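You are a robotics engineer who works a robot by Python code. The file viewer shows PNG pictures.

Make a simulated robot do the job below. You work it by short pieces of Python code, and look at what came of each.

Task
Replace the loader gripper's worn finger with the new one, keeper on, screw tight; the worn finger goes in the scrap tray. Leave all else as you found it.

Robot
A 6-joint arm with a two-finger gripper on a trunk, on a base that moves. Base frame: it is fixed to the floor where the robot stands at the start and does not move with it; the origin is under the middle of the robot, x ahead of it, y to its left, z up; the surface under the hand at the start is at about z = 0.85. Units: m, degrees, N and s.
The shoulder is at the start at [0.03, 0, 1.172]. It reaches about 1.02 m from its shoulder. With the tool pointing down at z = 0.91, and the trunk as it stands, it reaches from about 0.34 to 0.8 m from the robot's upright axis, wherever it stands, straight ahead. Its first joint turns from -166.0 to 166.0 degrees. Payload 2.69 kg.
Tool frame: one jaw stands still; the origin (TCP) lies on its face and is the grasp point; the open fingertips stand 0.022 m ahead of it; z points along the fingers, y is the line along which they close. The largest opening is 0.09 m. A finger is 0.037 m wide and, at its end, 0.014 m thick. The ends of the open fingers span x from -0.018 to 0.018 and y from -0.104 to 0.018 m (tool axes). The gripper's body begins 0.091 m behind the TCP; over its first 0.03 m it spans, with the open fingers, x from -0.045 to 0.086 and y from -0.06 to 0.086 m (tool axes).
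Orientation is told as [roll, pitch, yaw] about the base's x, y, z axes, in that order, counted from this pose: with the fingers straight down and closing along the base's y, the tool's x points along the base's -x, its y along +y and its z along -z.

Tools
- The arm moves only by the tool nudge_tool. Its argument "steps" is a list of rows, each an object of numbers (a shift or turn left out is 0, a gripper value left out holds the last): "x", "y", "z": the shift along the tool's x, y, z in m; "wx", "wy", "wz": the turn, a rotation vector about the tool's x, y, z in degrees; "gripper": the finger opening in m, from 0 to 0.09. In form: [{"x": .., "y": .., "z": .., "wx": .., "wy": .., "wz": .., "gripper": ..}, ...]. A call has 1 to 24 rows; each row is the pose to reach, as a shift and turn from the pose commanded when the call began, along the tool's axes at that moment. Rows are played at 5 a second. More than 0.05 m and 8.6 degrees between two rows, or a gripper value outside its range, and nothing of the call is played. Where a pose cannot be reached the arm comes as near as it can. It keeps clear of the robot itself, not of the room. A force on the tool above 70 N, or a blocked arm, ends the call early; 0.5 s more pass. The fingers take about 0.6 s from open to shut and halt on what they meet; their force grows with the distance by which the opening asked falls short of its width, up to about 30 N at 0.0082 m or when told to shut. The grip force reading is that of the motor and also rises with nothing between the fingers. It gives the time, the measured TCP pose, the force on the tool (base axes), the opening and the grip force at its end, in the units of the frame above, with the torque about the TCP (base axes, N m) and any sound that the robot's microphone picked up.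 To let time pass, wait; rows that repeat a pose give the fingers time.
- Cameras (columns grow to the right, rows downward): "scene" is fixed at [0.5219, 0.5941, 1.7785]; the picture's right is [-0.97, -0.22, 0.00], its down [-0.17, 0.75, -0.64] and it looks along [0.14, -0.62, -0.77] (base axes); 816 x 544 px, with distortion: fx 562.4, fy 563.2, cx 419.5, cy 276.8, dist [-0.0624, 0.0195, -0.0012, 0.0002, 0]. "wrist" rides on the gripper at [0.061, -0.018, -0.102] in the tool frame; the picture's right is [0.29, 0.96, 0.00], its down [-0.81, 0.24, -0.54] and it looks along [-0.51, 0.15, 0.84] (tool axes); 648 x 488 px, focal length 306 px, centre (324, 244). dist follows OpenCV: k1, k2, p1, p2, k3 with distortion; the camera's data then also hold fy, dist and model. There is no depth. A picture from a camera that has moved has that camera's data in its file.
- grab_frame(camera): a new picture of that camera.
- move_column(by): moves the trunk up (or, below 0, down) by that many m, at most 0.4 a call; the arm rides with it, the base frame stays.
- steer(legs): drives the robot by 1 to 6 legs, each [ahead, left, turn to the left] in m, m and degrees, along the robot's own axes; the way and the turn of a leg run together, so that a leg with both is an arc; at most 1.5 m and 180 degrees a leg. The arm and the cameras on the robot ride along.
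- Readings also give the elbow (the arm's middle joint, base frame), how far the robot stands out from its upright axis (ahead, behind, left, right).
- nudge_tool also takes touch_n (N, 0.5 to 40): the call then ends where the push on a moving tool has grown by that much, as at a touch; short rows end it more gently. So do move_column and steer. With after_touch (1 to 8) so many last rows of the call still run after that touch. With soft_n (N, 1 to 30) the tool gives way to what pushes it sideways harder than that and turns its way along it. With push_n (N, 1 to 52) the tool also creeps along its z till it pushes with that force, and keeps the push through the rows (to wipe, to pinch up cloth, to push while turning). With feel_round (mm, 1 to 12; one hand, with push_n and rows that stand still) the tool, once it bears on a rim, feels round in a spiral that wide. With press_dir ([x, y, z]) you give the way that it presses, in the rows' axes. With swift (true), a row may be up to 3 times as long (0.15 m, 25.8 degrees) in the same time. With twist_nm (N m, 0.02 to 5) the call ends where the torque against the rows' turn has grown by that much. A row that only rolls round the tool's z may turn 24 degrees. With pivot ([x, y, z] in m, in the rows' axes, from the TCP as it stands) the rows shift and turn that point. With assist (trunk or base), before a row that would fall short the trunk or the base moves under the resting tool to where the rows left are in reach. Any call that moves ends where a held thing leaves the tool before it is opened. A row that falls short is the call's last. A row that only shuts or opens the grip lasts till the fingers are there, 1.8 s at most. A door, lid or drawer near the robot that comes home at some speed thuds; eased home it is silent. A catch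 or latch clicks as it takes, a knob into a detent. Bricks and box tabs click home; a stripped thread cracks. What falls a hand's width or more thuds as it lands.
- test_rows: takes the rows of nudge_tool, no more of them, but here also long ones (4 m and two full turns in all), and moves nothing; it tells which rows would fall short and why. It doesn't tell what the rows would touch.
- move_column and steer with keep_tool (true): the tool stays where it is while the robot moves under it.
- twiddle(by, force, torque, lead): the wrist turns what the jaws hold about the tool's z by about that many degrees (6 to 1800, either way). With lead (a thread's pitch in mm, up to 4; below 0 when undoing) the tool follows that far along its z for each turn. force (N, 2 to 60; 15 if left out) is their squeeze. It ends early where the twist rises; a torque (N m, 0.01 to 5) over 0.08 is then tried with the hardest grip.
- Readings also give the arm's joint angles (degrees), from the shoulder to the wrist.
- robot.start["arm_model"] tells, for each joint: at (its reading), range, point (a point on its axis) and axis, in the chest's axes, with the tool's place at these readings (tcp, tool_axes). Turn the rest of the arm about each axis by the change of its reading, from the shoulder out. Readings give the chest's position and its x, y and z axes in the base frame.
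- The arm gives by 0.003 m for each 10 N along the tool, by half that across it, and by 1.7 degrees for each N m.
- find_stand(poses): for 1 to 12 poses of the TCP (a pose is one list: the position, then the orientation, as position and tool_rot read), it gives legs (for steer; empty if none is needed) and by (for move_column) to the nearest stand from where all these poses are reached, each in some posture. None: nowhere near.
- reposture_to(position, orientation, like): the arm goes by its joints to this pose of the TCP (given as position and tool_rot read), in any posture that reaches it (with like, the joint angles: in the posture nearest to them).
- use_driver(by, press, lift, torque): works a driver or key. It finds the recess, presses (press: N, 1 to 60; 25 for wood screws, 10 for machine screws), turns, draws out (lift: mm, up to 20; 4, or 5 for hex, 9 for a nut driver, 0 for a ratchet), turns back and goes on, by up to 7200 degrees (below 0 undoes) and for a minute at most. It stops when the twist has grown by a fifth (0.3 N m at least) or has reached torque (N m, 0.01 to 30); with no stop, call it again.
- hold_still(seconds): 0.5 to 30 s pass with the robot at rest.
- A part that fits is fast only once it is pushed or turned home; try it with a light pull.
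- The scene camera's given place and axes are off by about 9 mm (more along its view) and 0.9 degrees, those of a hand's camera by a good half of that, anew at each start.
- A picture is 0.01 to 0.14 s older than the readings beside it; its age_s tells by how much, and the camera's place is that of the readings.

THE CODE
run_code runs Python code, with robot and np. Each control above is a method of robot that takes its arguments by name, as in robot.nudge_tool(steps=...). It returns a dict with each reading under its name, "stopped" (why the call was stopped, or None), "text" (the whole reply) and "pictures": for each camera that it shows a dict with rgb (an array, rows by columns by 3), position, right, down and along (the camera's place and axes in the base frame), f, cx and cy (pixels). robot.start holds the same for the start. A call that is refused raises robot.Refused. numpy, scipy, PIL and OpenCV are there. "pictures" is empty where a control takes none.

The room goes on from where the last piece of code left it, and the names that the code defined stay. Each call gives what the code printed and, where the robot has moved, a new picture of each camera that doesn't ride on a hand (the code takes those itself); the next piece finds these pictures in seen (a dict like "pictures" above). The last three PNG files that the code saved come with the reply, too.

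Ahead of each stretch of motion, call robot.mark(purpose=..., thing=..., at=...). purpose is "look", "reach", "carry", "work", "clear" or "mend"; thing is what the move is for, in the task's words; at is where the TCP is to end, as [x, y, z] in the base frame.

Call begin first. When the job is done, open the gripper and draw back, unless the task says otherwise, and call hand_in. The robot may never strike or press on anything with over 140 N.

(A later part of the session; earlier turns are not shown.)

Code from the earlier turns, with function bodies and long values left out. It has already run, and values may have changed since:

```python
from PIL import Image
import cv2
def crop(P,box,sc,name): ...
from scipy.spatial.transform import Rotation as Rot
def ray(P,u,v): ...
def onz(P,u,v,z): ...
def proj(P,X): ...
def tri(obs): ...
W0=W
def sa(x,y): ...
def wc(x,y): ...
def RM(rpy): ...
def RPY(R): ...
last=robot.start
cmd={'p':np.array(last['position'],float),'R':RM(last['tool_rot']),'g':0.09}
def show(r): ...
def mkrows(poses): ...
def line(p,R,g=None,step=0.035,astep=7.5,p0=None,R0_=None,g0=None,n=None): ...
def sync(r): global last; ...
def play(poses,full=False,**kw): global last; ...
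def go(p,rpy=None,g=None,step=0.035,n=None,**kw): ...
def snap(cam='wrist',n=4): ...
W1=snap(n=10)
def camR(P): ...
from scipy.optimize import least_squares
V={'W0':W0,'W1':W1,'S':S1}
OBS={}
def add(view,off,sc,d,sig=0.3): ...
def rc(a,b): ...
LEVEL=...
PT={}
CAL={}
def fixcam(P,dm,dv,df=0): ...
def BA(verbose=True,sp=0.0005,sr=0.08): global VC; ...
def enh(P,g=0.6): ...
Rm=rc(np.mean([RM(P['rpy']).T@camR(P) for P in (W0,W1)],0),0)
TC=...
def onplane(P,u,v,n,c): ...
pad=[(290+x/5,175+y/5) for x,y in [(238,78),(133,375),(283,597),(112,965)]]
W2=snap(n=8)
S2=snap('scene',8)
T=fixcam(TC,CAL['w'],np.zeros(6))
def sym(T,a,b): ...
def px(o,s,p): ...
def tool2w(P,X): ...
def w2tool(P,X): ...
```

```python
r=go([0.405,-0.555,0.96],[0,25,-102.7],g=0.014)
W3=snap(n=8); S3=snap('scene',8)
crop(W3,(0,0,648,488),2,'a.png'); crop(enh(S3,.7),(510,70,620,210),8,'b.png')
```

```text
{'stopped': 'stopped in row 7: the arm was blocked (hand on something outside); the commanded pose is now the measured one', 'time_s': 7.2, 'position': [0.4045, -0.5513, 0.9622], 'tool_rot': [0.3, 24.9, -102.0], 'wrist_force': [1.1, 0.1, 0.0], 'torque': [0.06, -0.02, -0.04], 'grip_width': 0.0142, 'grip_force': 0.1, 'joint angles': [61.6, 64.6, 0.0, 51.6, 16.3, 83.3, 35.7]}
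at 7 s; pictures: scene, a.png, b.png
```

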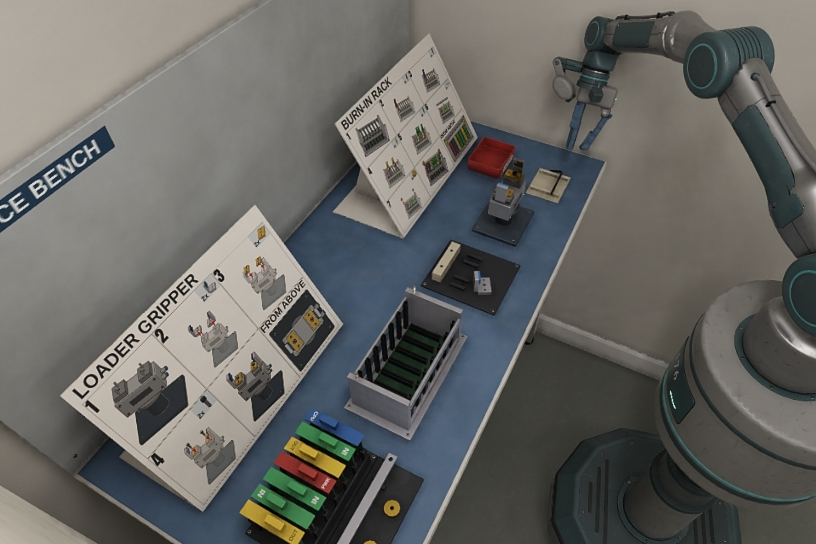

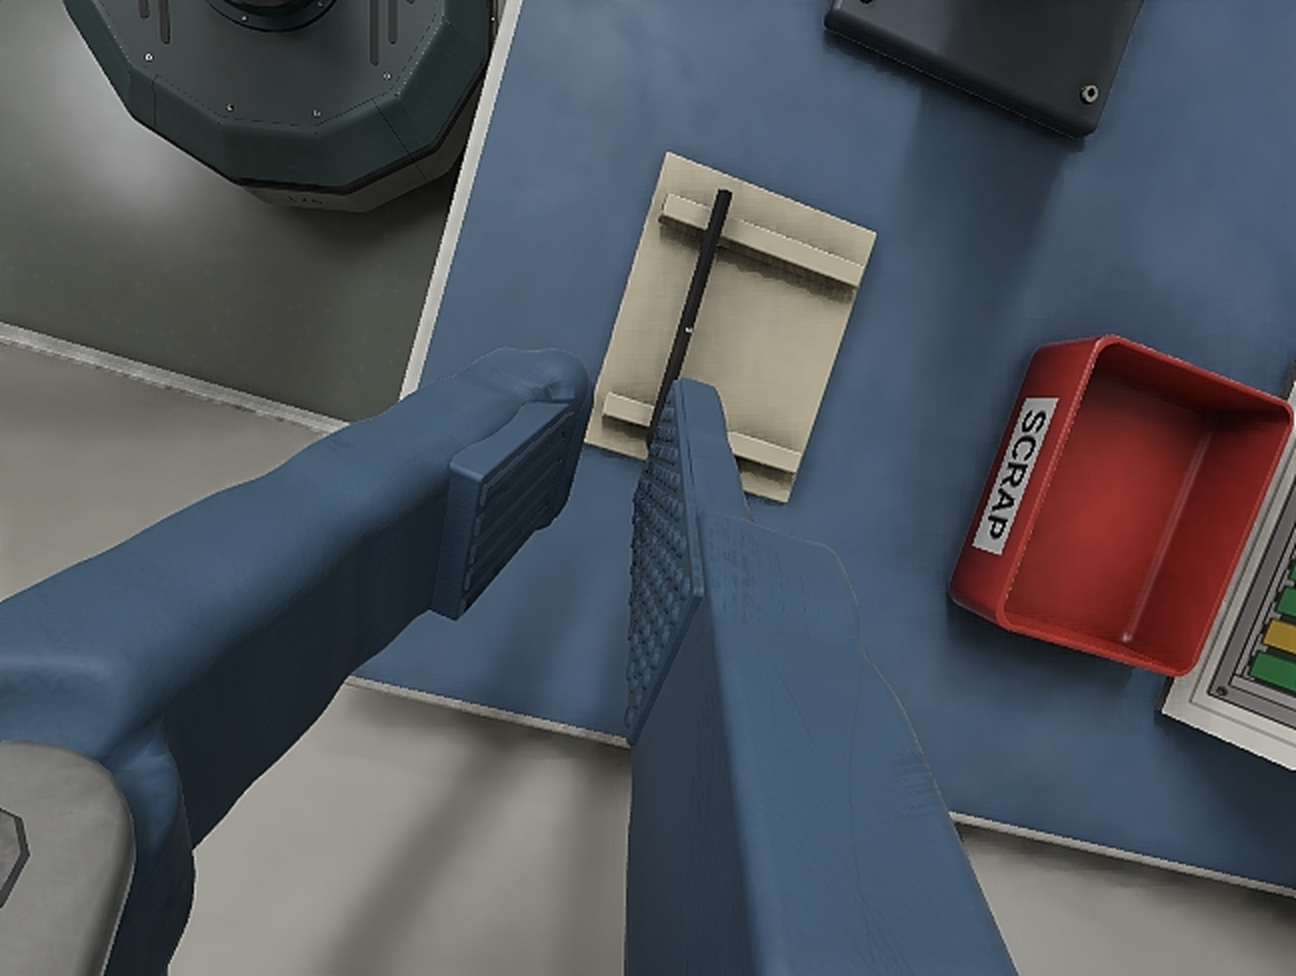

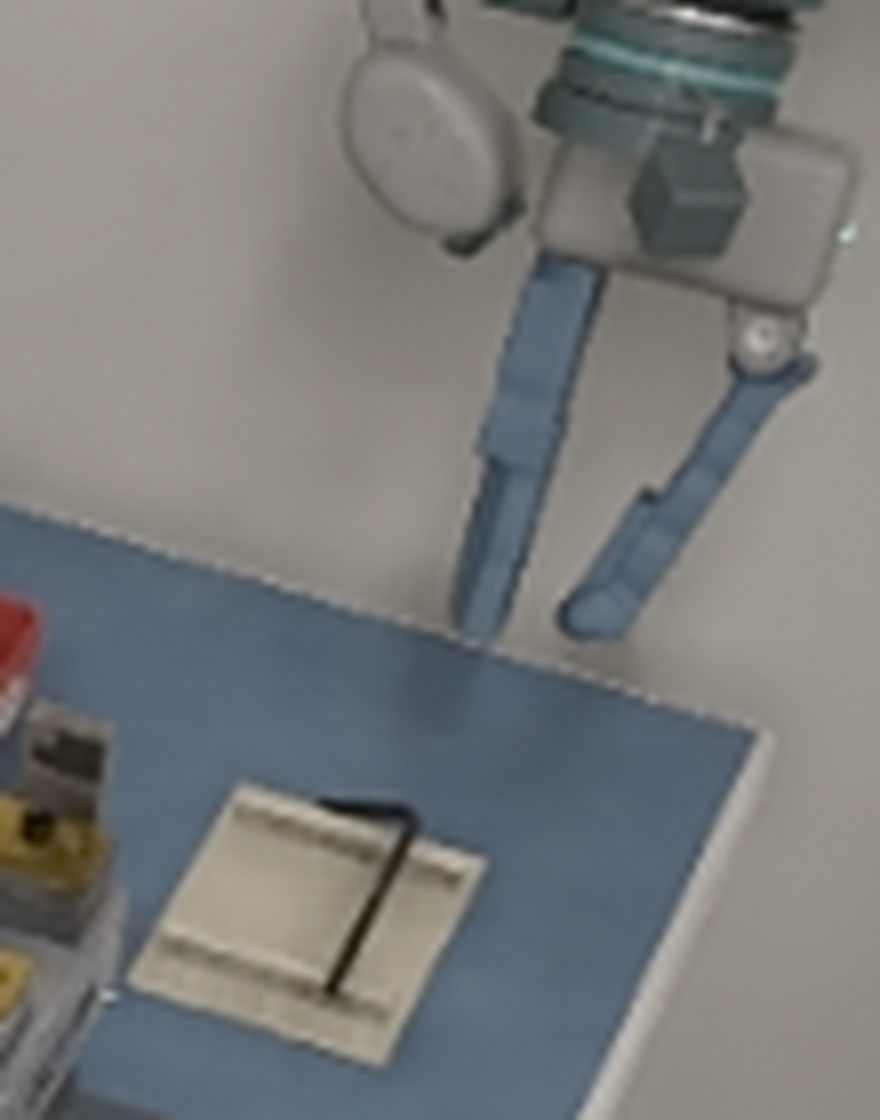

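```python
print(last['text'])
bx=np.array([np.cos(np.radians(-14.3)),np.sin(np.radians(-14.3)),0]); by=np.array([-bx[1],bx[0],0]); ez=np.array([0,0,1.])
def B(X): return np.array([X@bx,X@by,X[2]])
for u,v in [(545,334),(600,357),(655,379)]: print('floor/wall',B(onz(VC['S'],u,v,0)))
print('bench corner',B(onz(VC['S'],605.5,161,.852)),B(onz(VC['S'],480,123,.852)))
print('wrist',B(tool2w(W3,[0,0,-0.238])), 'tcp',B(W3['tcp']))
print('key',B(PT['ktip']),B(PT['kbend']),B(PT['kshort']))
crop(enh(W3,.7),(280,65,450,260),6,'a.png'); crop(enh(W3),(205,165,305,320),7,'b.png'); crop(enh(S3,.7),(530,0,680,120),7,'c.png')
```

```text
time_s: 7.2
position: [0.4045, -0.5513, 0.9622]
tool_rot: [0.3, 24.9, -102.0]
wrist_force: [1.1, 0.1, 0.0]
torque: [0.06, -0.02, -0.04]
grip_width: 0.0142
grip_force: 0.1
joint angles: [61.6, 64.6, 0.0, 51.6, 16.3, 83.3, 35.7]
elbow: [0.2122, -0.3392, 1.31]
joints allow a turn about the tool's z of: [130.0, -200.0]
the wrist leant on something, up to 17 N
trunk travel left (down, up): [-0.24, 0.3]
robot x, y, heading: [0.0008, -0.0005, -0.2]
stands out: [0.494, 0.27, 0.27, 0.712]
chest position: [0.0037, -0.0013, 1.1705]
chest axes: [[1.0, 0.0001, -0.002], [-0.0001, 1.0, 0.0017], [0.002, -0.0017, 1.0]]
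stops so far: 1
stopped in row 7: the arm was blocked (hand on something outside); the commanded pose is now the measured one
floor/wall [ 0.4813 -0.5699  0.    ]
floor/wall [ 0.2644 -0.5658  0.    ]
floor/wall [ 0.0588 -0.566   0.    ]
bench corner [ 0.4586 -0.5463  0.852 ] [ 0.8164 -0.5469  0.852 ]
wrist [ 0.5309 -0.5345  1.1781] tcp [ 0.5281 -0.4343  0.9622]
key [ 0.5405 -0.3416  0.8653] [ 0.5429 -0.4326  0.8669] [ 0.5742 -0.4325  0.8591]
at 7 s; pictures: a.png, b.png, c.png
```

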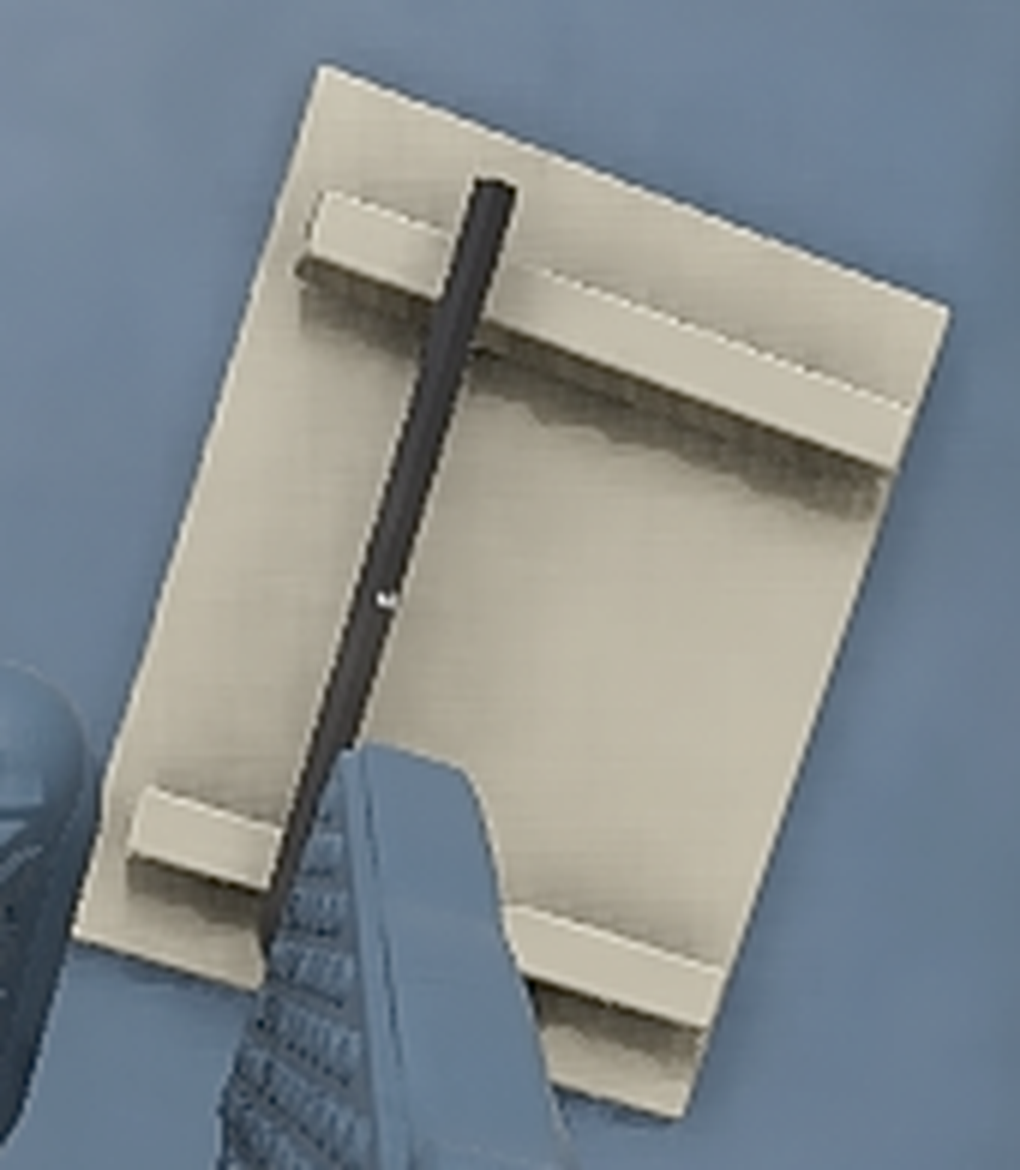

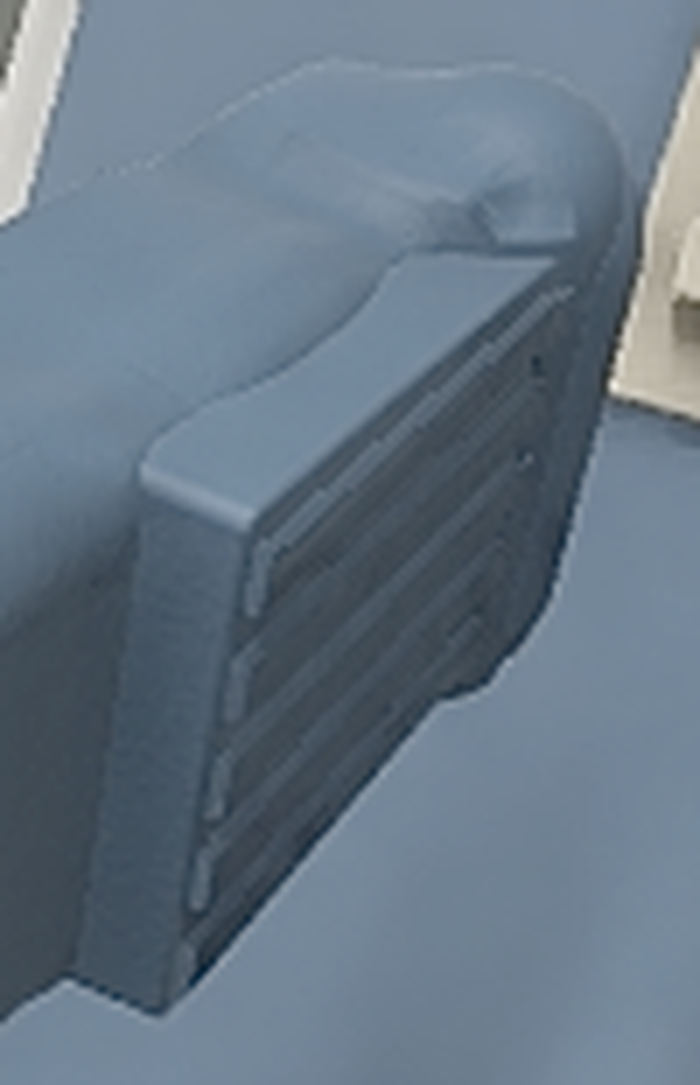

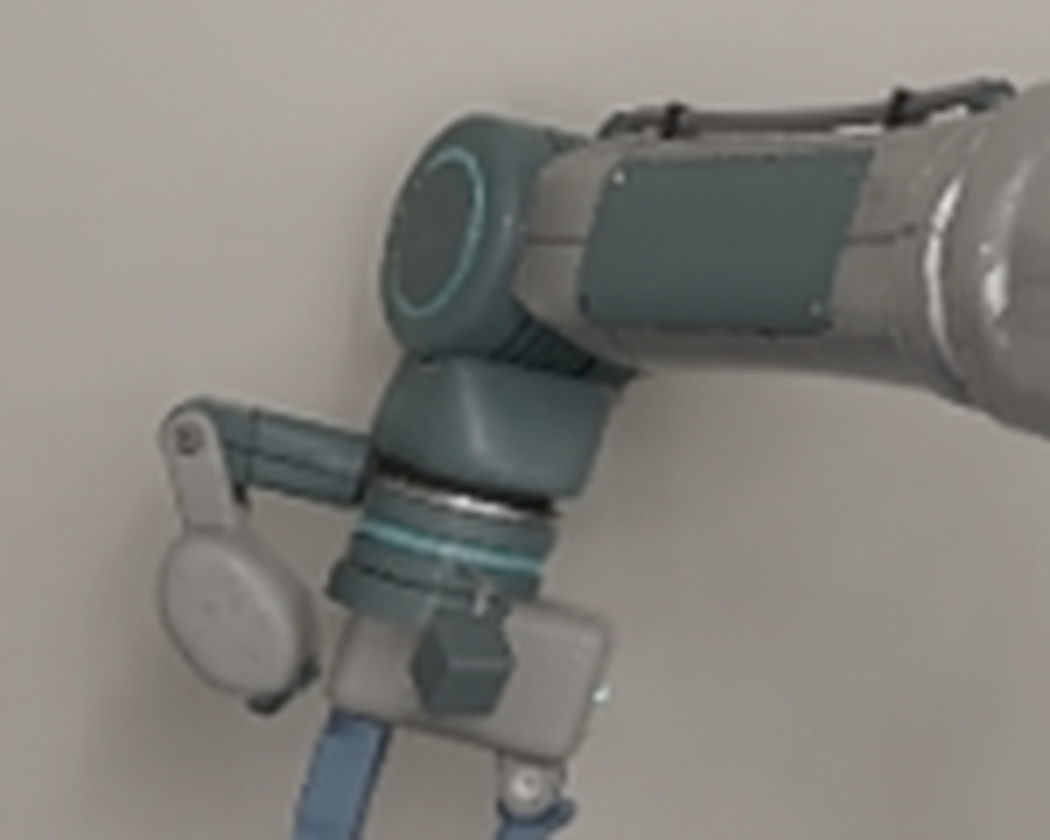

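```python
V['W3']=W3
add('W3',(280,65),6,dict(rest1=(323,66),rest2=(949,309),rest3=(682,1117),rest4=(73,934),ktip=(496,183),ra1=(328,190),ra2=(305,252),ra3=(890,470),ra4=(913,410),rb3=(703,1025),rb4=(724,970)),0.4)
add('W1',(105,0),8,dict(ra1=(850,130),ra2=(792,112),ra3=(746,758),ra4=(802,775),rb3=(208,597),rb4=(264,611)),0.4)
add('W3',(0,0),2,dict(bFR=(1090,93)),0.5)
add('W2',(335,110),8,dict(bFR=(414,780)))
add('S',(460,130),8,dict(rest4=(887,379)),0.6)
LEVEL[1].append('bFR'); LEVEL[6].append('rest4'); LEVEL+= [['ra1','ra2','ra3','ra4','rb3','rb4'],['ktip','kbend']]
BA(['scr','wkN','wkF','h1','ktip','kbend','kshort','rest1','ra1','bFR','kNR'])
for k in ['ktip','kbend','kshort','rest1','rest2','rest3','rest4','ra1','ra2','ra3','ra4','rb3','rb4','scr','bNR','bFR']: print(k,B(PT[k]))
T=fixcam(TC,CAL['w'],np.zeros(6)); print(T['position'])
print('fixed tip',sym(T,pad[0],pad[1])); print('fixed back',sym(T,pad[2],pad[3]))
J={}
for n,o,s,a,b in [('14 back',(205,165),7,(248,530),(163,1015)),('14 front',(205,165),7,(563,255),(443,700)),('39 back',(150,140),7,(272,560),(237,1062)),('39 front',(150,140),7,(512,272),(443,738)),('90 back',(0,100),4,(182,390),(246,728)),('90 front',(0,100),4,(212,198),(272,505))]:
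    J[n]=sym(T,px(o,s,a),px(o,s,b))[0]; print(n,J[n])
for n,a,b in [('back near',(248,530),(640,494)),]:
    X,e=tri([(VC['W3'],*px((205,165),7,a)),(VC['S'],*px((510,70),8,b))]); print(n,w2tool(W3,X),e)
# side view of the jaws from the scene camera, rectified on tool plane x=+0.016
def rect(P,o,ex,ey,w,h,res,img=None):
    xs,ys=np.meshgrid(np.arange(w)+.5,np.arange(h)+.5)
    X=np.array(o)+res*(xs.reshape(-1,1)*ex+ys.reshape(-1,1)*ey)
    uv=proj(P,X)-0.5
    return cv2.remap(P['rgb'] if img is None else img,uv[0].reshape(h,w).astype(np.float32),uv[1].reshape(h,w).astype(np.float32),cv2.INTER_CUBIC)
R=RM(W3['rpy'])
im=rect(VC['S'],tool2w(W3,[.016,.03,-.1]),-R[:,1],R[:,2],800,1040,0.000125,enh(S3,.7))
for i in range(0,1041,80): cv2.line(im,(0,i),(800,i),(255,255,0) if i==800 else (200,200,200),1)
for i in range(0,801,80): cv2.line(im,(i,0),(i,1040),(255,255,0) if i==240 else (200,200,200),1)
Image.fromarray(im).save('a.png')
```

```text
cost 39.01516493247779 n 168 wrist [-0.5797  1.2412  1.6012] [ 0.7034 -0.0233  0.0278] sd [0.9991 1.4455 2.6482] df 0.012709690247951476
scene [ 0.7223  4.4689 -7.7786] [-0.1169 -0.103  -0.0097]
W0 [ 0.02 -0.07  0.17] [-0.02  0.02  0.02]
W1 [ 0.01  0.2  -0.63] [-0.   -0.01 -0.05]
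W2 [ 0.03 -0.19  0.06] [ 0.01 -0.01 -0.01]
W3 [-0.04  0.03  0.17] [ 0.01 -0.01  0.02]
  res W1 wkc1 [ 0.0125 -0.8414]
scr [ 0.534  -0.3841  0.9796] [1.5 1.  3.1]
wkN [ 0.5213 -0.3807  0.9745] [1.4 0.9 2.9]
wkF [ 0.5466 -0.3871  0.9746] [1.5 1.  2.9]
h1 [ 0.6389 -0.2145  0.8798] [1.7 1.3 2.9]
ktip [ 0.4394 -0.464   0.8659] [1.3 0.9 3.1]
kbend [ 0.4194 -0.5534  0.8659] [1.4 1.4 3.1]
kshort [ 0.4498 -0.5608  0.8585] [1.5 2.6 4.9]
rest1 [ 0.4208 -0.4485  0.8533] [1.2 0.9 3.1]
ra1 [ 0.4206 -0.4653  0.8623] [1.3 0.9 3. ]
bFR [ 0.5724 -0.4166  0.863 ] [1.7 1.1 3. ]
kNR [ 0.4946 -0.222   0.8598] [1.4 1.  3. ]
ktip [ 0.5404 -0.3411  0.8659]
kbend [ 0.5431 -0.4326  0.8659]
kshort [ 0.5743 -0.4323  0.8585]
rest1 [ 0.5185 -0.3307  0.8533]
rest2 [ 0.6011 -0.3307  0.8533]
rest3 [ 0.6014 -0.4365  0.8533]
rest4 [ 0.5195 -0.4367  0.8533]
ra1 [ 0.5225 -0.347   0.8623]
ra2 [ 0.5224 -0.3541  0.8622]
ra3 [ 0.5969 -0.3542  0.8622]
ra4 [ 0.5972 -0.3468  0.8622]
rb3 [ 0.5969 -0.4244  0.8622]
rb4 [ 0.5969 -0.4172  0.8622]
scr [ 0.6124 -0.2403  0.9796]
bNR [ 0.567  -0.2621  0.8631]
bFR [ 0.6575 -0.2623  0.863 ]
[ 0.059  -0.018  -0.1018]
fixed tip (array([0.0151, 0.0007, 0.0162]), array([-0.2865, -0.098 ,  0.3214,  0.11  ]))
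fixed back (array([ 0.0144,  0.0007, -0.0466]), array([-0.6549, -0.289 ,  0.7863,  0.347 ]))
14 back [ 0.0129 -0.0271 -0.033 ]
14 front [ 0.014  -0.0186 -0.0048]
39 back [ 0.0129 -0.0416 -0.0294]
39 front [ 0.0141 -0.041  -0.0005]
90 back [ 0.0131 -0.0722 -0.0354]
90 front [ 0.0134 -0.0873 -0.0106]
back near [ 0.0115 -0.0253 -0.0329] [0.0005, 0.0005]
at 7 s; pictures: a.png
```

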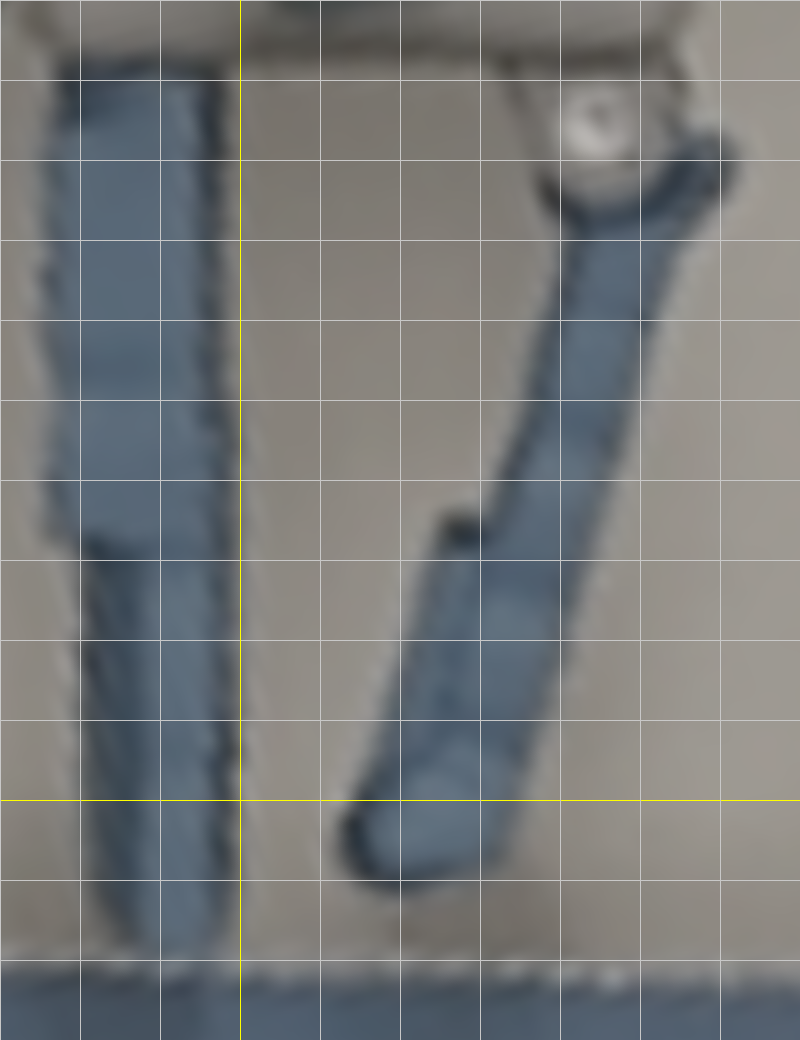

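```python
AM=robot.start['arm_model']; JI=[0,1,3,4,5,6]
def FK(q,allp=False):
    cp=np.array(last['chest position']); cA=np.array(last['chest axes']).T
    R=np.eye(3);t=np.zeros(3);pts=[]
    for j,a in zip(JI,q):
        p=np.array(AM['point'][j]);ax=np.array(AM['axis'][j]);ax=ax/np.linalg.norm(ax)
        pts.append(cp+cA@(R@p+t))
        Rj=Rot.from_rotvec(ax*np.radians(a-AM['at'][j])).as_matrix()
        t=t+R@(p-Rj@p);R=R@Rj
    P=cp+cA@(R@np.array(AM['tcp'])+t); RR=rc(cA@R@np.array(AM['tool_axes']).T,0)
    return (P,RR,pts) if allp else (P,RR)
def qnow(): return np.array(last['joint angles'])[JI]
def IK(p,R,q0):
    def f(q):
        P,RR=FK(q); return np.r_[(P-p)*5,Rot.from_matrix(R.T@RR).as_rotvec()]
    s=least_squares(f,np.array(q0,float)); return s.x if s.cost<1e-8 else s.x*np.nan
print(FK(qnow())[0],RPY(FK(qnow())[1]),last['position'])
def Bi(b): return b[0]*bx+b[1]*by+b[2]*ez
def unit(v): return np.array(v)/np.linalg.norm(v)
def frame(x,z):
    z=unit(z);x=unit(x-(x@z)*z); return np.array([x,np.cross(z,x),z]).T
# key axis from the two wrist views
def planeof(P,a,b):
    o,d1=ray(P,*a);_,d2=ray(P,*b);n=unit(np.cross(d1,d2));return n,n@o
n1,c1=planeof(VC['W3'],px((280,65),6,(494,195)),px((280,65),6,(338,738))); n2,c2=planeof(VC['W1'],px((105,0),8,(870,315)),px((105,0),8,(220,108)))
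KA=[np.linalg.solve(np.array([n1,n2,by]),[c1,c2,y]) for y in (-0.3411,-0.396,-0.4326)]
print([B(k) for k in KA])
kd=KA[0]-KA[2];kd[2]=0;kd=unit(kd); kn=np.cross(kd,ez)  # kn: away from the robot
def Rgrasp(rho): r=np.radians(rho); return frame(-kd,-ez*np.cos(r)-kn*np.sin(r))
Rg=Rgrasp(27); print(RPY(Rg)); qg=IK(KA[1],Rg,[50,60,50,10,90,-140]); print('grasp',qg)
for h in ('h1','h2'):
  for a in (-25,-15,0,10,15,20,30):
    d=np.cos(np.radians(a))*bx+np.sin(np.radians(a))*by
    p=PT[h]+ez*0.045-d*0.005; R=frame(ez,d)
    print(h,a,IK(p,R,[15,60,120,-150 if a<0 else 150,75,0]).round(0),IK(p,R,[15,60,120,0,-75,-170]).round(0))
for k in ['h1','h2','nC','nt1','nt2','gt1','gt2','kNL','kNR']: print(k,B(PT[k]))
print('rack',[B(tri([(VC['W1'],a[0]/2,a[1]/2),(VC['W0'],b[0]/2,b[1]/2)])[0]) for a,b in [((1171,367),(629,380)),((1166,606),(557,565))]])
```

```text
[ 0.4044 -0.5511  0.9629] [   0.4355   25.0177 -101.9068] [0.4045, -0.5513, 0.9622]
[array([ 0.5405, -0.3411,  0.8659]), array([ 0.5411, -0.396 ,  0.8701]), array([ 0.5414, -0.4326,  0.8728])]
[27.      0.     76.2445]
grasp [  47.3055   73.3335   48.9737  -14.7693   80.9436 -118.1664]
h1 -25 [   8.   66.  114. -149.   90.    0.] [   8.   66.  114.   31.  -90. -180.]
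h1 -15 [  13.   66.  117. -164.   93.    1.] [  13.   66.  117.   16.  -93. -179.]
h1 0 [ 22.  66. 118. 172.  94.  -1.] [  22.   66.  118.   -8.  -94. -181.]
h1 10 [ 28.  66. 116. 156.  92.  -1.] [  28.   66.  116.  -24.  -92. -181.]
h1 15 [ 31.  66. 114. 149.  90.  -0.] [  31.   66.  114.  -31.  -90. -180.]
h1 20 [ 33.  66. 112. 141.  89.   1.] [  33.   66.  112.  -39.  -89. -179.]
h1 30 [ 37.  67. 107. 127.  86.   5.] [  37.   67.  107.  -53.  -86. -175.]
h2 -25 [   2.   66.  113. -142.   89.   -1.] [   2.   66.  113.   38.  -89. -181.]
h2 -15 [   7.   66.  116. -157.   92.    1.] [   7.   66.  116.   23.  -92. -179.]
h2 0 [ 15.  66. 118. 179.  94.  -0.] [  15.   66.  118.   -1.  -94. -180.]
h2 10 [ 21.  66. 117. 163.  93.  -1.] [  21.   66.  117.  -17.  -93. -181.]
h2 15 [ 24.  66. 116. 155.  92.  -1.] [  24.   66.  116.  -25.  -92. -181.]
h2 20 [ 27.  66. 114. 148.  90.  -0.] [  27.   66.  114.  -32.  -90. -180.]
h2 30 [ 31.  67. 110. 133.  88.   2.] [  31.   67.  110.  -47.  -88. -178.]
h1 [ 0.6721 -0.05    0.8798]
h2 [ 0.6721 -0.0002  0.8798]
nC [ 0.5743 -0.0058  0.866 ]
nt1 [ 0.5997 -0.0048  0.8983]
nt2 [0.5881 0.0156 0.8983]
gt1 [ 0.6005 -0.1574  1.0014]
gt2 [ 0.6241 -0.1573  1.0014]
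kNL [0.5339 0.0428 0.8597]
kNR [ 0.5341 -0.0929  0.8598]
rack [array([0.5619, 0.1292, 0.8609]), array([0.6776, 0.1381, 0.9596])]
at 7 s; pictures: none, as the robot has not moved
```

```python
zk=0.8652
a=onz(VC['W3'],*px((280,65),6,(494,195)),zk); b=onz(VC['W3'],*px((280,65),6,(338,738)),zk)
a1=onz(VC['W1'],*px((105,0),8,(870,315)),zk); b1=onz(VC['W1'],*px((105,0),8,(220,108)),zk)
print(B(a),B(b),B(a1),B(b1))
kd=unit(unit(a-b)+unit(a1-b1)); kn=np.cross(kd,ez); Kg=a+kd*(-0.395-a@by)/(kd@by); print(B(Kg),B(kd))
Rg=Rgrasp(26); Pg=Kg-Rg@np.array([0,-0.003,0.0055])
poses=line(Pg+ez*0.035,Rg,0.0055,n=23)
t=np.arange(1,24)/23
p0=cmd['p'].copy();p1=Pg+ez*0.035
poses=[(np.r_[(p0+(p1-p0)*(1-(1-s)**2.5))[:2],p0[2]+(p1[2]-p0[2])*s**2],R,g) for (p,R,g),s in zip(poses,t)]
q=qnow()
for p,R,g in poses[::2]:
    q=IK(p,R,q); print(q.round(0),B(p-R[:,2]*.238),B(p+R@np.array([0,.1,-.12])),B(p+R@np.array([.086,-.02,-.11])))
print(robot.test_rows(steps=mkrows(poses))['text'])
```

```text
[ 0.5407 -0.3421  0.8652] [ 0.542  -0.4053  0.8652] [ 0.5406 -0.342   0.8652] [ 0.5416 -0.4196  0.8652]
[ 0.5416 -0.395   0.8652] [-0.0169  0.9999  0.    ]
[61. 66. 49. 16. 87. 29.] [ 0.5394 -0.5359  1.1751] [ 0.6331 -0.4673  1.0729] [ 0.5006 -0.4065  1.0981]
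[60. 70. 42. 15. 94. 17.] [ 0.5582 -0.5363  1.1688] [ 0.6364 -0.4403  1.0761] [ 0.4919 -0.4157  1.0963]
[ 59.  74.  34.  13. 101.   4.] [ 0.5783 -0.5331  1.1622] [ 0.6343 -0.415   1.0795] [ 0.4874 -0.4282  1.0921]
[ 57.  79.  25.  10. 108.  -9.] [ 0.5985 -0.5261  1.1557] [ 0.627  -0.3927  1.0827] [ 0.4877 -0.4424  1.0858]
[nan nan nan nan nan nan] [ 0.6176 -0.5153  1.1495] [ 0.6153 -0.3746  1.0853] [ 0.4927 -0.4571  1.0774]
Traceback (most recent call last):
  File "code17", line 14, in <module>
    q=IK(p,R,q); print(q.round(0),B(p-R[:,2]*.238),B(p+R@np.array([0,.1,-.12])),B(p+R@np.array([.086,-.02,-.11])))
  File "code16", line 17, in IK
    s=least_squares(f,np.array(q0,float)); return s.x if s.cost<1e-8 else s.x*np.nan
ValueError: Initial guess is outside of provided bounds
at 7 s; pictures: none, as the robot has not moved
```

```python
from scipy.interpolate import CubicSpline, PchipInterpolator
def resample(dense,step=0.04,astep=8.2):
    c=[0]
    for (p,R),(p2,R2) in zip(dense[:-1],dense[1:]):
        c.append(c[-1]+max(np.linalg.norm(p2-p)/step,np.degrees(Rot.from_matrix(R.T@R2).magnitude())/astep))
    c=np.array(c); n=int(np.ceil(c[-1]))
    return [dense[int(np.argmin(abs(c-c[-1]*k/n)))] if k<n else dense[-1] for k in range(1,n+1)]
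def jpath(qs,pend,Rend,g=None,ts=None,step=0.04,astep=8.2):
    qs=np.array([IK(cmd['p'],cmd['R'],qnow())]+list(qs))
    if ts is None: ts=np.r_[0,np.cumsum(np.sqrt(np.linalg.norm(np.diff(qs,axis=0)*[2,2,2,1,1,1],axis=1)))]
    sp=PchipInterpolator(ts,qs)
    dense=[FK(q) for q in sp(np.linspace(0,ts[-1],900))]; dense[-1]=(np.array(pend),Rend)
    return [(p,R,g) for p,R in resample(dense,step,astep)]
# rough clearance model, bench axes
BOX={'wall':([-1,-2,0],[2,-0.578,3]),'bench':([0.459,-0.547,0.8],[0.96,0.55,0.852]),'loader':([0.585,-0.285,0.85],[0.64,-0.15,1.002]),'lbase':([0.56,-0.27,.85],[0.665,-0.15,0.864]),'kit':([0.527,-0.1,.85],[0.697,0.05,0.86]),'newf':([0.56,-0.03,.85],[0.603,0.02,0.8985]),'block':([0.662,-0.075,.85],[0.682,0.025,0.88]),'rack':([0.555,0.12,.85],[0.69,0.36,0.965]),'tray':([0.655,-0.46,.85],[0.76,-0.33,0.89]),'card':([0.79,-0.55,.85],[0.95,-0.09,1.1])}
import itertools
def boxpts(a,b): return [np.array(p) for p in itertools.product(*[np.linspace(u,v,3) for u,v in zip(a,b)])]
HAND={'fix':boxpts((-.0185,0,-.09),(.0185,.02,.02)),'mov':boxpts((-.018,-.06,-.09),(.018,-.03,-.04)),'body':boxpts((-.03,-.06,-.13),(.03,.03,-.091)),'bullet':boxpts((-.045,.03,-.17),(.045,.105,-.091)),'cam':boxpts((.05,-.035,-.135),(.088,0,-.091))}
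def dbox(X,b): return np.linalg.norm(np.maximum(np.maximum(np.array(b[0])-X,X-np.array(b[1])),0))
def check(poses,held=None,thr=0.03):
    q=qnow();best={}
    for i,(p,R,g) in enumerate(poses):
        q=IK(p,R,q); pts=FK(q,True)[2]
        items=[(n,p+R@x,0) for n,L in HAND.items() for x in L]+[('wrist',pts[4],0.046),('flange',p-R[:,2]*0.15,0.04),('flange',p-R[:,2]*0.19,0.04)]+[('fore',pts[3]+(pts[4]-pts[3])*t,0.05) for t in (0,.3,.6)]
        if held is not None: items+=[('held',p+R@np.array(x),0) for x in held]
        for n,X,r in items:
            for bn,b in BOX.items():
                d=dbox(B(X),b)-r
                if d<best.get((n,bn),(thr,))[0]: best[(n,bn)]=(round(float(d),3),i)
    print(len(poses),'rows; end q',q.round(0),best)
p1=Pg+ez*0.035
q1=IK(p1,Rg,qg); qa=qnow(); qm=(qa+q1)/2+np.array([-1,-6,6,0,-8,0])
poses=jpath([qm,q1],p1,Rg,0.0055)
check(poses)
for p,R,g in poses[::2]: print(B(p),B(p-R[:,2]*.238))
print(robot.test_rows(steps=mkrows(poses))['text'])
```

```text
22 rows; end q [  47.   69.   52.  -14.   81. -119.] {('wrist', 'wall'): (0.007, 0)}
[ 0.5314 -0.4323  0.9633] [ 0.5368 -0.5254  1.1822]
[ 0.5369 -0.428   0.9637] [ 0.5479 -0.508   1.1876]
[ 0.5415 -0.4235  0.9624] [ 0.5587 -0.4913  1.1899]
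[ 0.5451 -0.4191  0.9604] [ 0.569  -0.476   1.1903]
[ 0.5481 -0.4152  0.9584] [ 0.5791 -0.4618  1.1898]
[ 0.5505 -0.4118  0.9574] [ 0.5892 -0.4487  1.1894]
[ 0.552  -0.4088  0.955 ] [ 0.5993 -0.4369  1.1865]
[ 0.5522 -0.4055  0.9482] [ 0.6097 -0.4259  1.1783]
[ 0.5509 -0.4022  0.9383] [ 0.6201 -0.4157  1.1656]
[ 0.5481 -0.3991  0.9262] [ 0.6305 -0.4062  1.1494]
[ 0.5439 -0.3963  0.913 ] [ 0.6407 -0.3974  1.1304]
every row is in reach
at 7 s; pictures: scene
```

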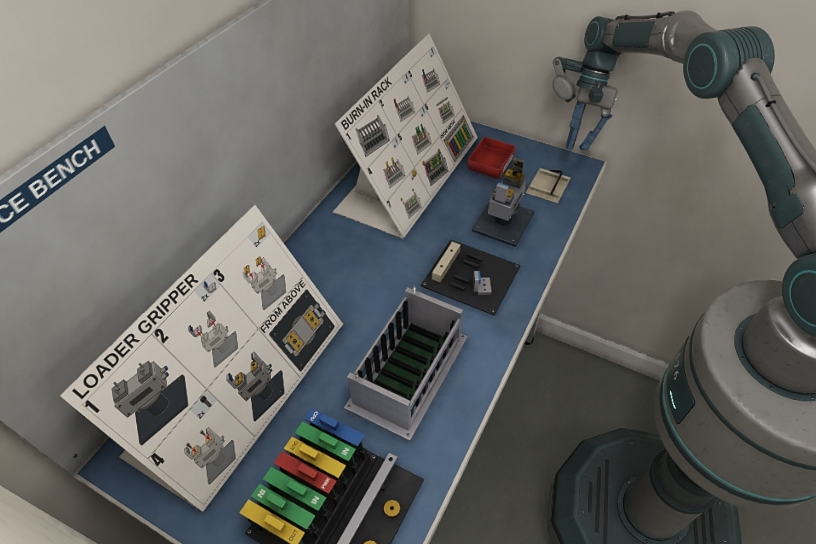

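```python
robot.mark(purpose='reach',thing="hex key",at=Pg.tolist())
r=play(poses)
W4=snap(n=8); S4=snap('scene',6)
crop(W4,(0,0,648,488),2,'a.png')
def calcam(P): return fixcam(P,CAL['w'],np.zeros(6),CAL['df'])
def vis(P,keys=None):
    C=calcam(P); out={}
    for k in (keys or PT):
        u=proj(C,PT[k])
        if (PT[k]-C['position'])@C['along']>0 and 0<u[0]<648 and 0<u[1]<488: out[k]=u.round(1)
    return out
print(vis(W4))
```

```text
{'stopped': None, 'time_s': 12.0, 'position': [0.4268, -0.5191, 0.9062], 'tool_rot': [25.9, 0.1, 76.4], 'wrist_force': [-0.3, 0.2, 0.2], 'torque': [-0.02, 0.0, -0.01], 'grip_width': 0.0048, 'grip_force': 0.0, 'joint angles': [47.4, 68.5, 0.0, 52.7, -14.4, 80.8, -118.7]}
{'bNL': array([191.7, 448.3]), 'bNR': array([204.7, 372.1]), 'kNR': array([221.5, 465.1]), 'kbend': array([307. , 120.1]), 'kshort': array([228.2,  98.6]), 'ktip': array([268.4, 282.7]), 'rest1': array([291.1, 279.6]), 'rest2': array([146.1, 289.5]), 'rest3': array([147.9,  63.4]), 'bFR': array([ 17.9, 410.2]), 'ra1': array([296.7, 269.3]), 'ra2': array([300., 260.]), 'ra3': array([157.1, 264.4]), 'ra4': array([156.1, 276.6]), 'rb3': array([162.6, 109.4]), 'rb4': array([161.7, 129.5]), 'rest4': array([342.3, 114. ])}
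at 12 s; pictures: scene, a.png
```

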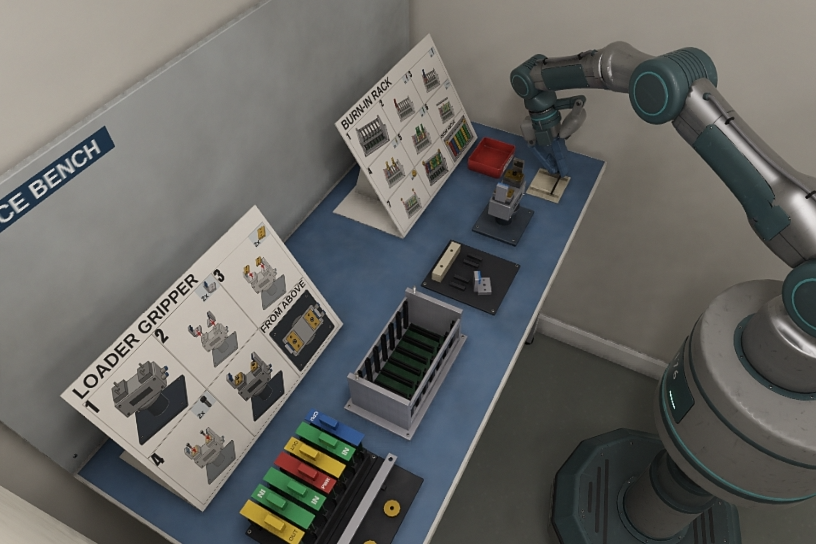

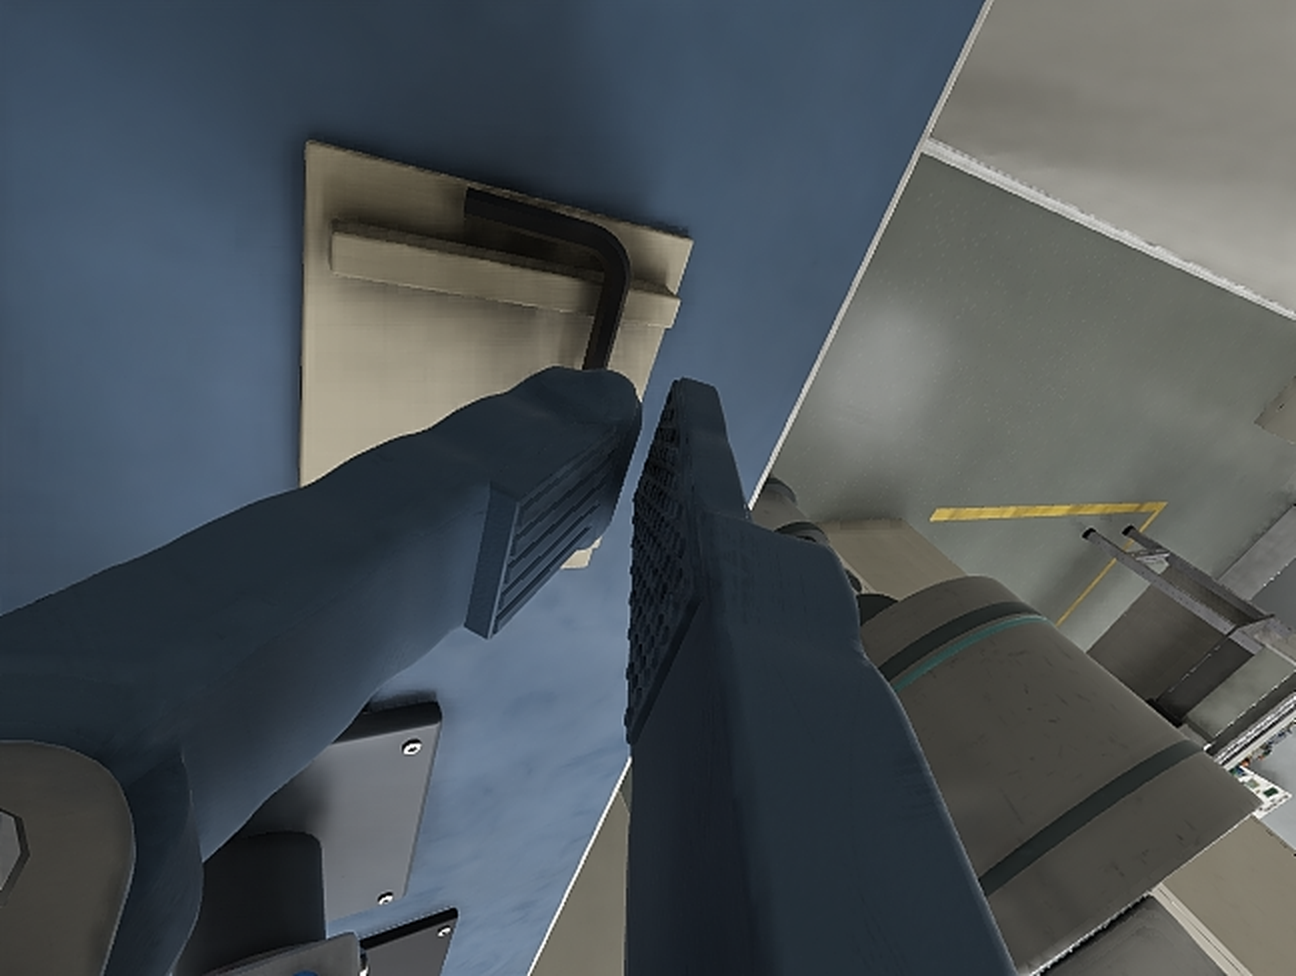

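```python
crop(enh(W4,.55),(140,60,360,220),5.5,'a.png'); crop(enh(W4,.7),(170,340,250,488),7,'b.png'); crop(enh(W4,.45),(230,170,390,330),7,'c.png')
```

```text
at 12 s; pictures: a.png, b.png, c.png
```

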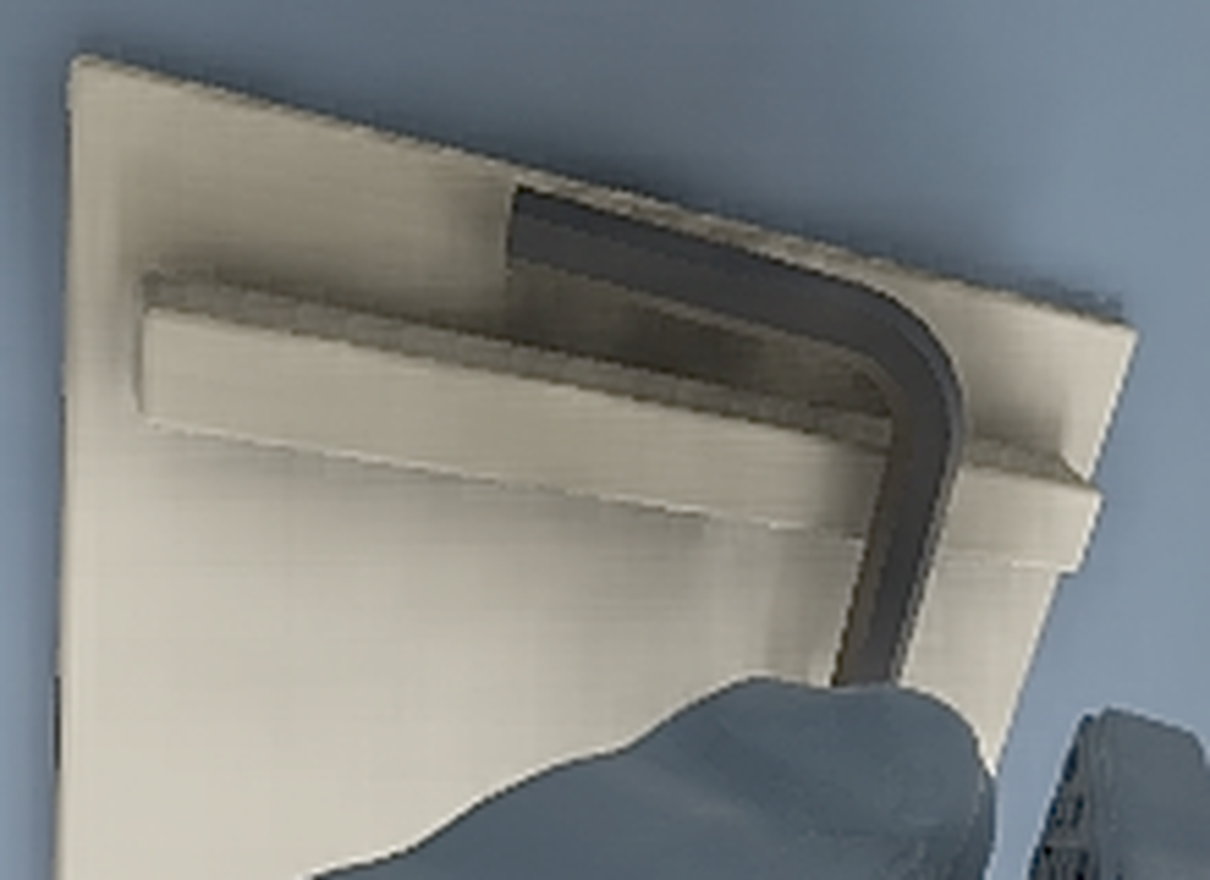

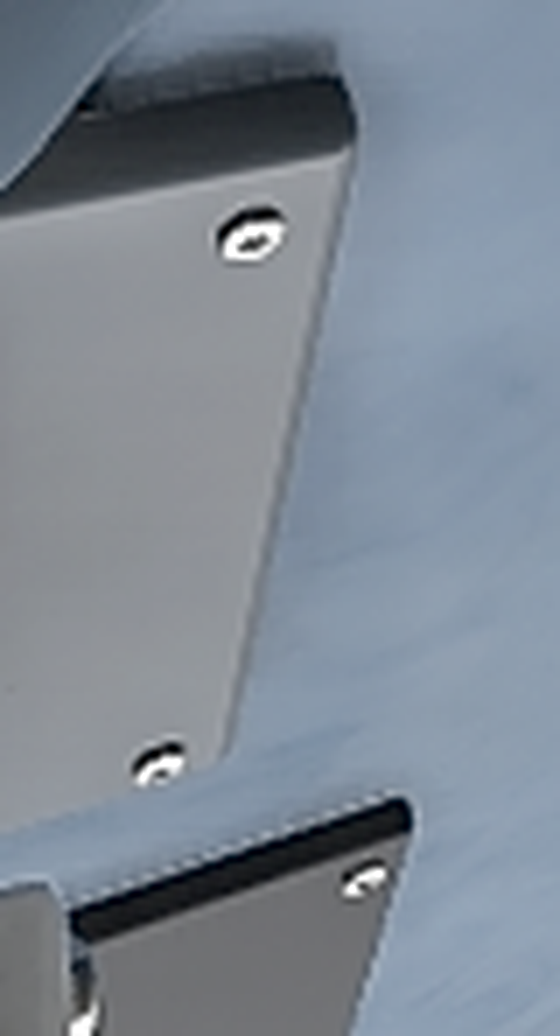

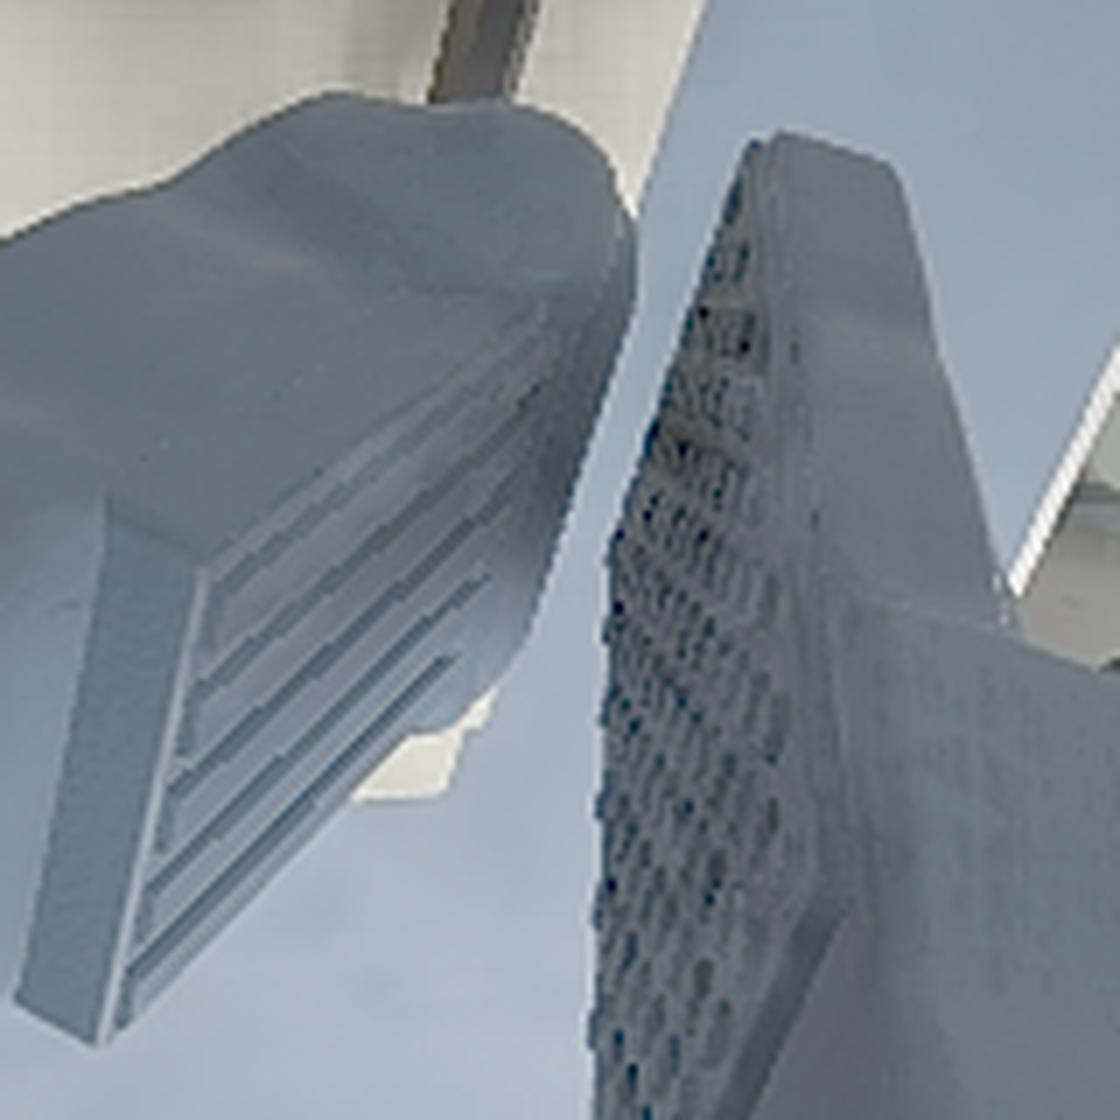

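```python
V['W4']=W4
add('W4',(140,60),5.5,dict(rest3=(73,60),rest4=(1138,332),rb3=(147,307),rb4=(143,417),kshort=(510,228)),0.4)
add('W4',(170,340),7,dict(bNR=(252,243),bNL=(161,772),kNR=(365,883)),0.4)
add('W4',(230,170),7,dict(rest1=(447,795),ra1=(484,727)),0.4)
BA(['scr','wkN','h1','ktip','kbend','kshort','rest1','ra1','kNR'])
T=fixcam(TC,CAL['w'],np.zeros(6)); print(T['position'])
print('fixed tip',sym(T,pad[0],pad[1]))
for P in (W0,W1,W2,W3,W4):
    R=RM(P['rpy']); print(R.T@(P['position']-P['tcp']),Rot.from_matrix(rc(R.T@camR(P),0)@Rm.T).as_rotvec(degrees=True))
print(cmd['p'],FK(qnow())[0])
```

```text
cost 44.45532736043028 n 188 wrist [-0.8308  0.3735  1.6761] [ 0.7125 -0.0372 -0.0152] sd [0.5443 0.9161 1.6569] df -0.16368927689948382
scene [ 0.8989  5.8761 -4.9532] [-0.0228 -0.0349 -0.0507]
W0 [-0.06 -0.16  0.13] [-0.03  0.03  0.01]
W1 [ 0.04  0.46 -0.52] [ 0.   -0.01 -0.07]
W2 [ 0.14 -0.44  0.22] [ 0.   -0.03 -0.01]
W3 [-0.04  0.07  0.57] [ 0.01 -0.   -0.01]
W4 [-0.06  0.04 -0.47] [ 0.02 -0.03  0.07]
  res W1 wkc1 [ 0.03   -0.7961]
scr [ 0.533  -0.3841  0.9802] [0.7 0.5 2.1]
wkN [ 0.5203 -0.3807  0.975 ] [0.5 0.5 1.7]
h1 [ 0.6376 -0.215   0.8804] [0.9 0.8 1.7]
ktip [ 0.4387 -0.4636  0.8677] [0.5 0.5 1.7]
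kbend [ 0.4187 -0.5525  0.8677] [0.6 0.9 1.7]
kshort [ 0.4486 -0.5607  0.859 ] [0.6 0.6 1.7]
rest1 [ 0.4201 -0.4484  0.8556] [0.4 0.5 1.6]
ra1 [ 0.4201 -0.4649  0.8641] [0.4 0.5 1.5]
kNR [ 0.4936 -0.2226  0.8602] [0.7 0.6 1.7]
[ 0.0596 -0.0184 -0.1013]
fixed tip (array([0.0153, 0.0004, 0.0179]), array([-0.2708, -0.0928,  0.3039,  0.1041]))
[ 0.0618 -0.0203 -0.1033] [-0.0878 -0.0579  0.0243]
[ 0.0608 -0.018  -0.1039] [ 0.0878  0.0579 -0.0243]
[ 0.0599 -0.0184 -0.1029] [ 0.0412  0.2004 -0.0396]
[ 0.0599 -0.0165 -0.1036] [-0.0416  0.2072  0.0419]
[ 0.0614 -0.0187 -0.1028] [-0.2236  0.1471  0.0245]
[ 0.4269 -0.5165  0.9065] [ 0.4258 -0.5184  0.9065]
at 12 s; pictures: none, as the robot has not moved
```

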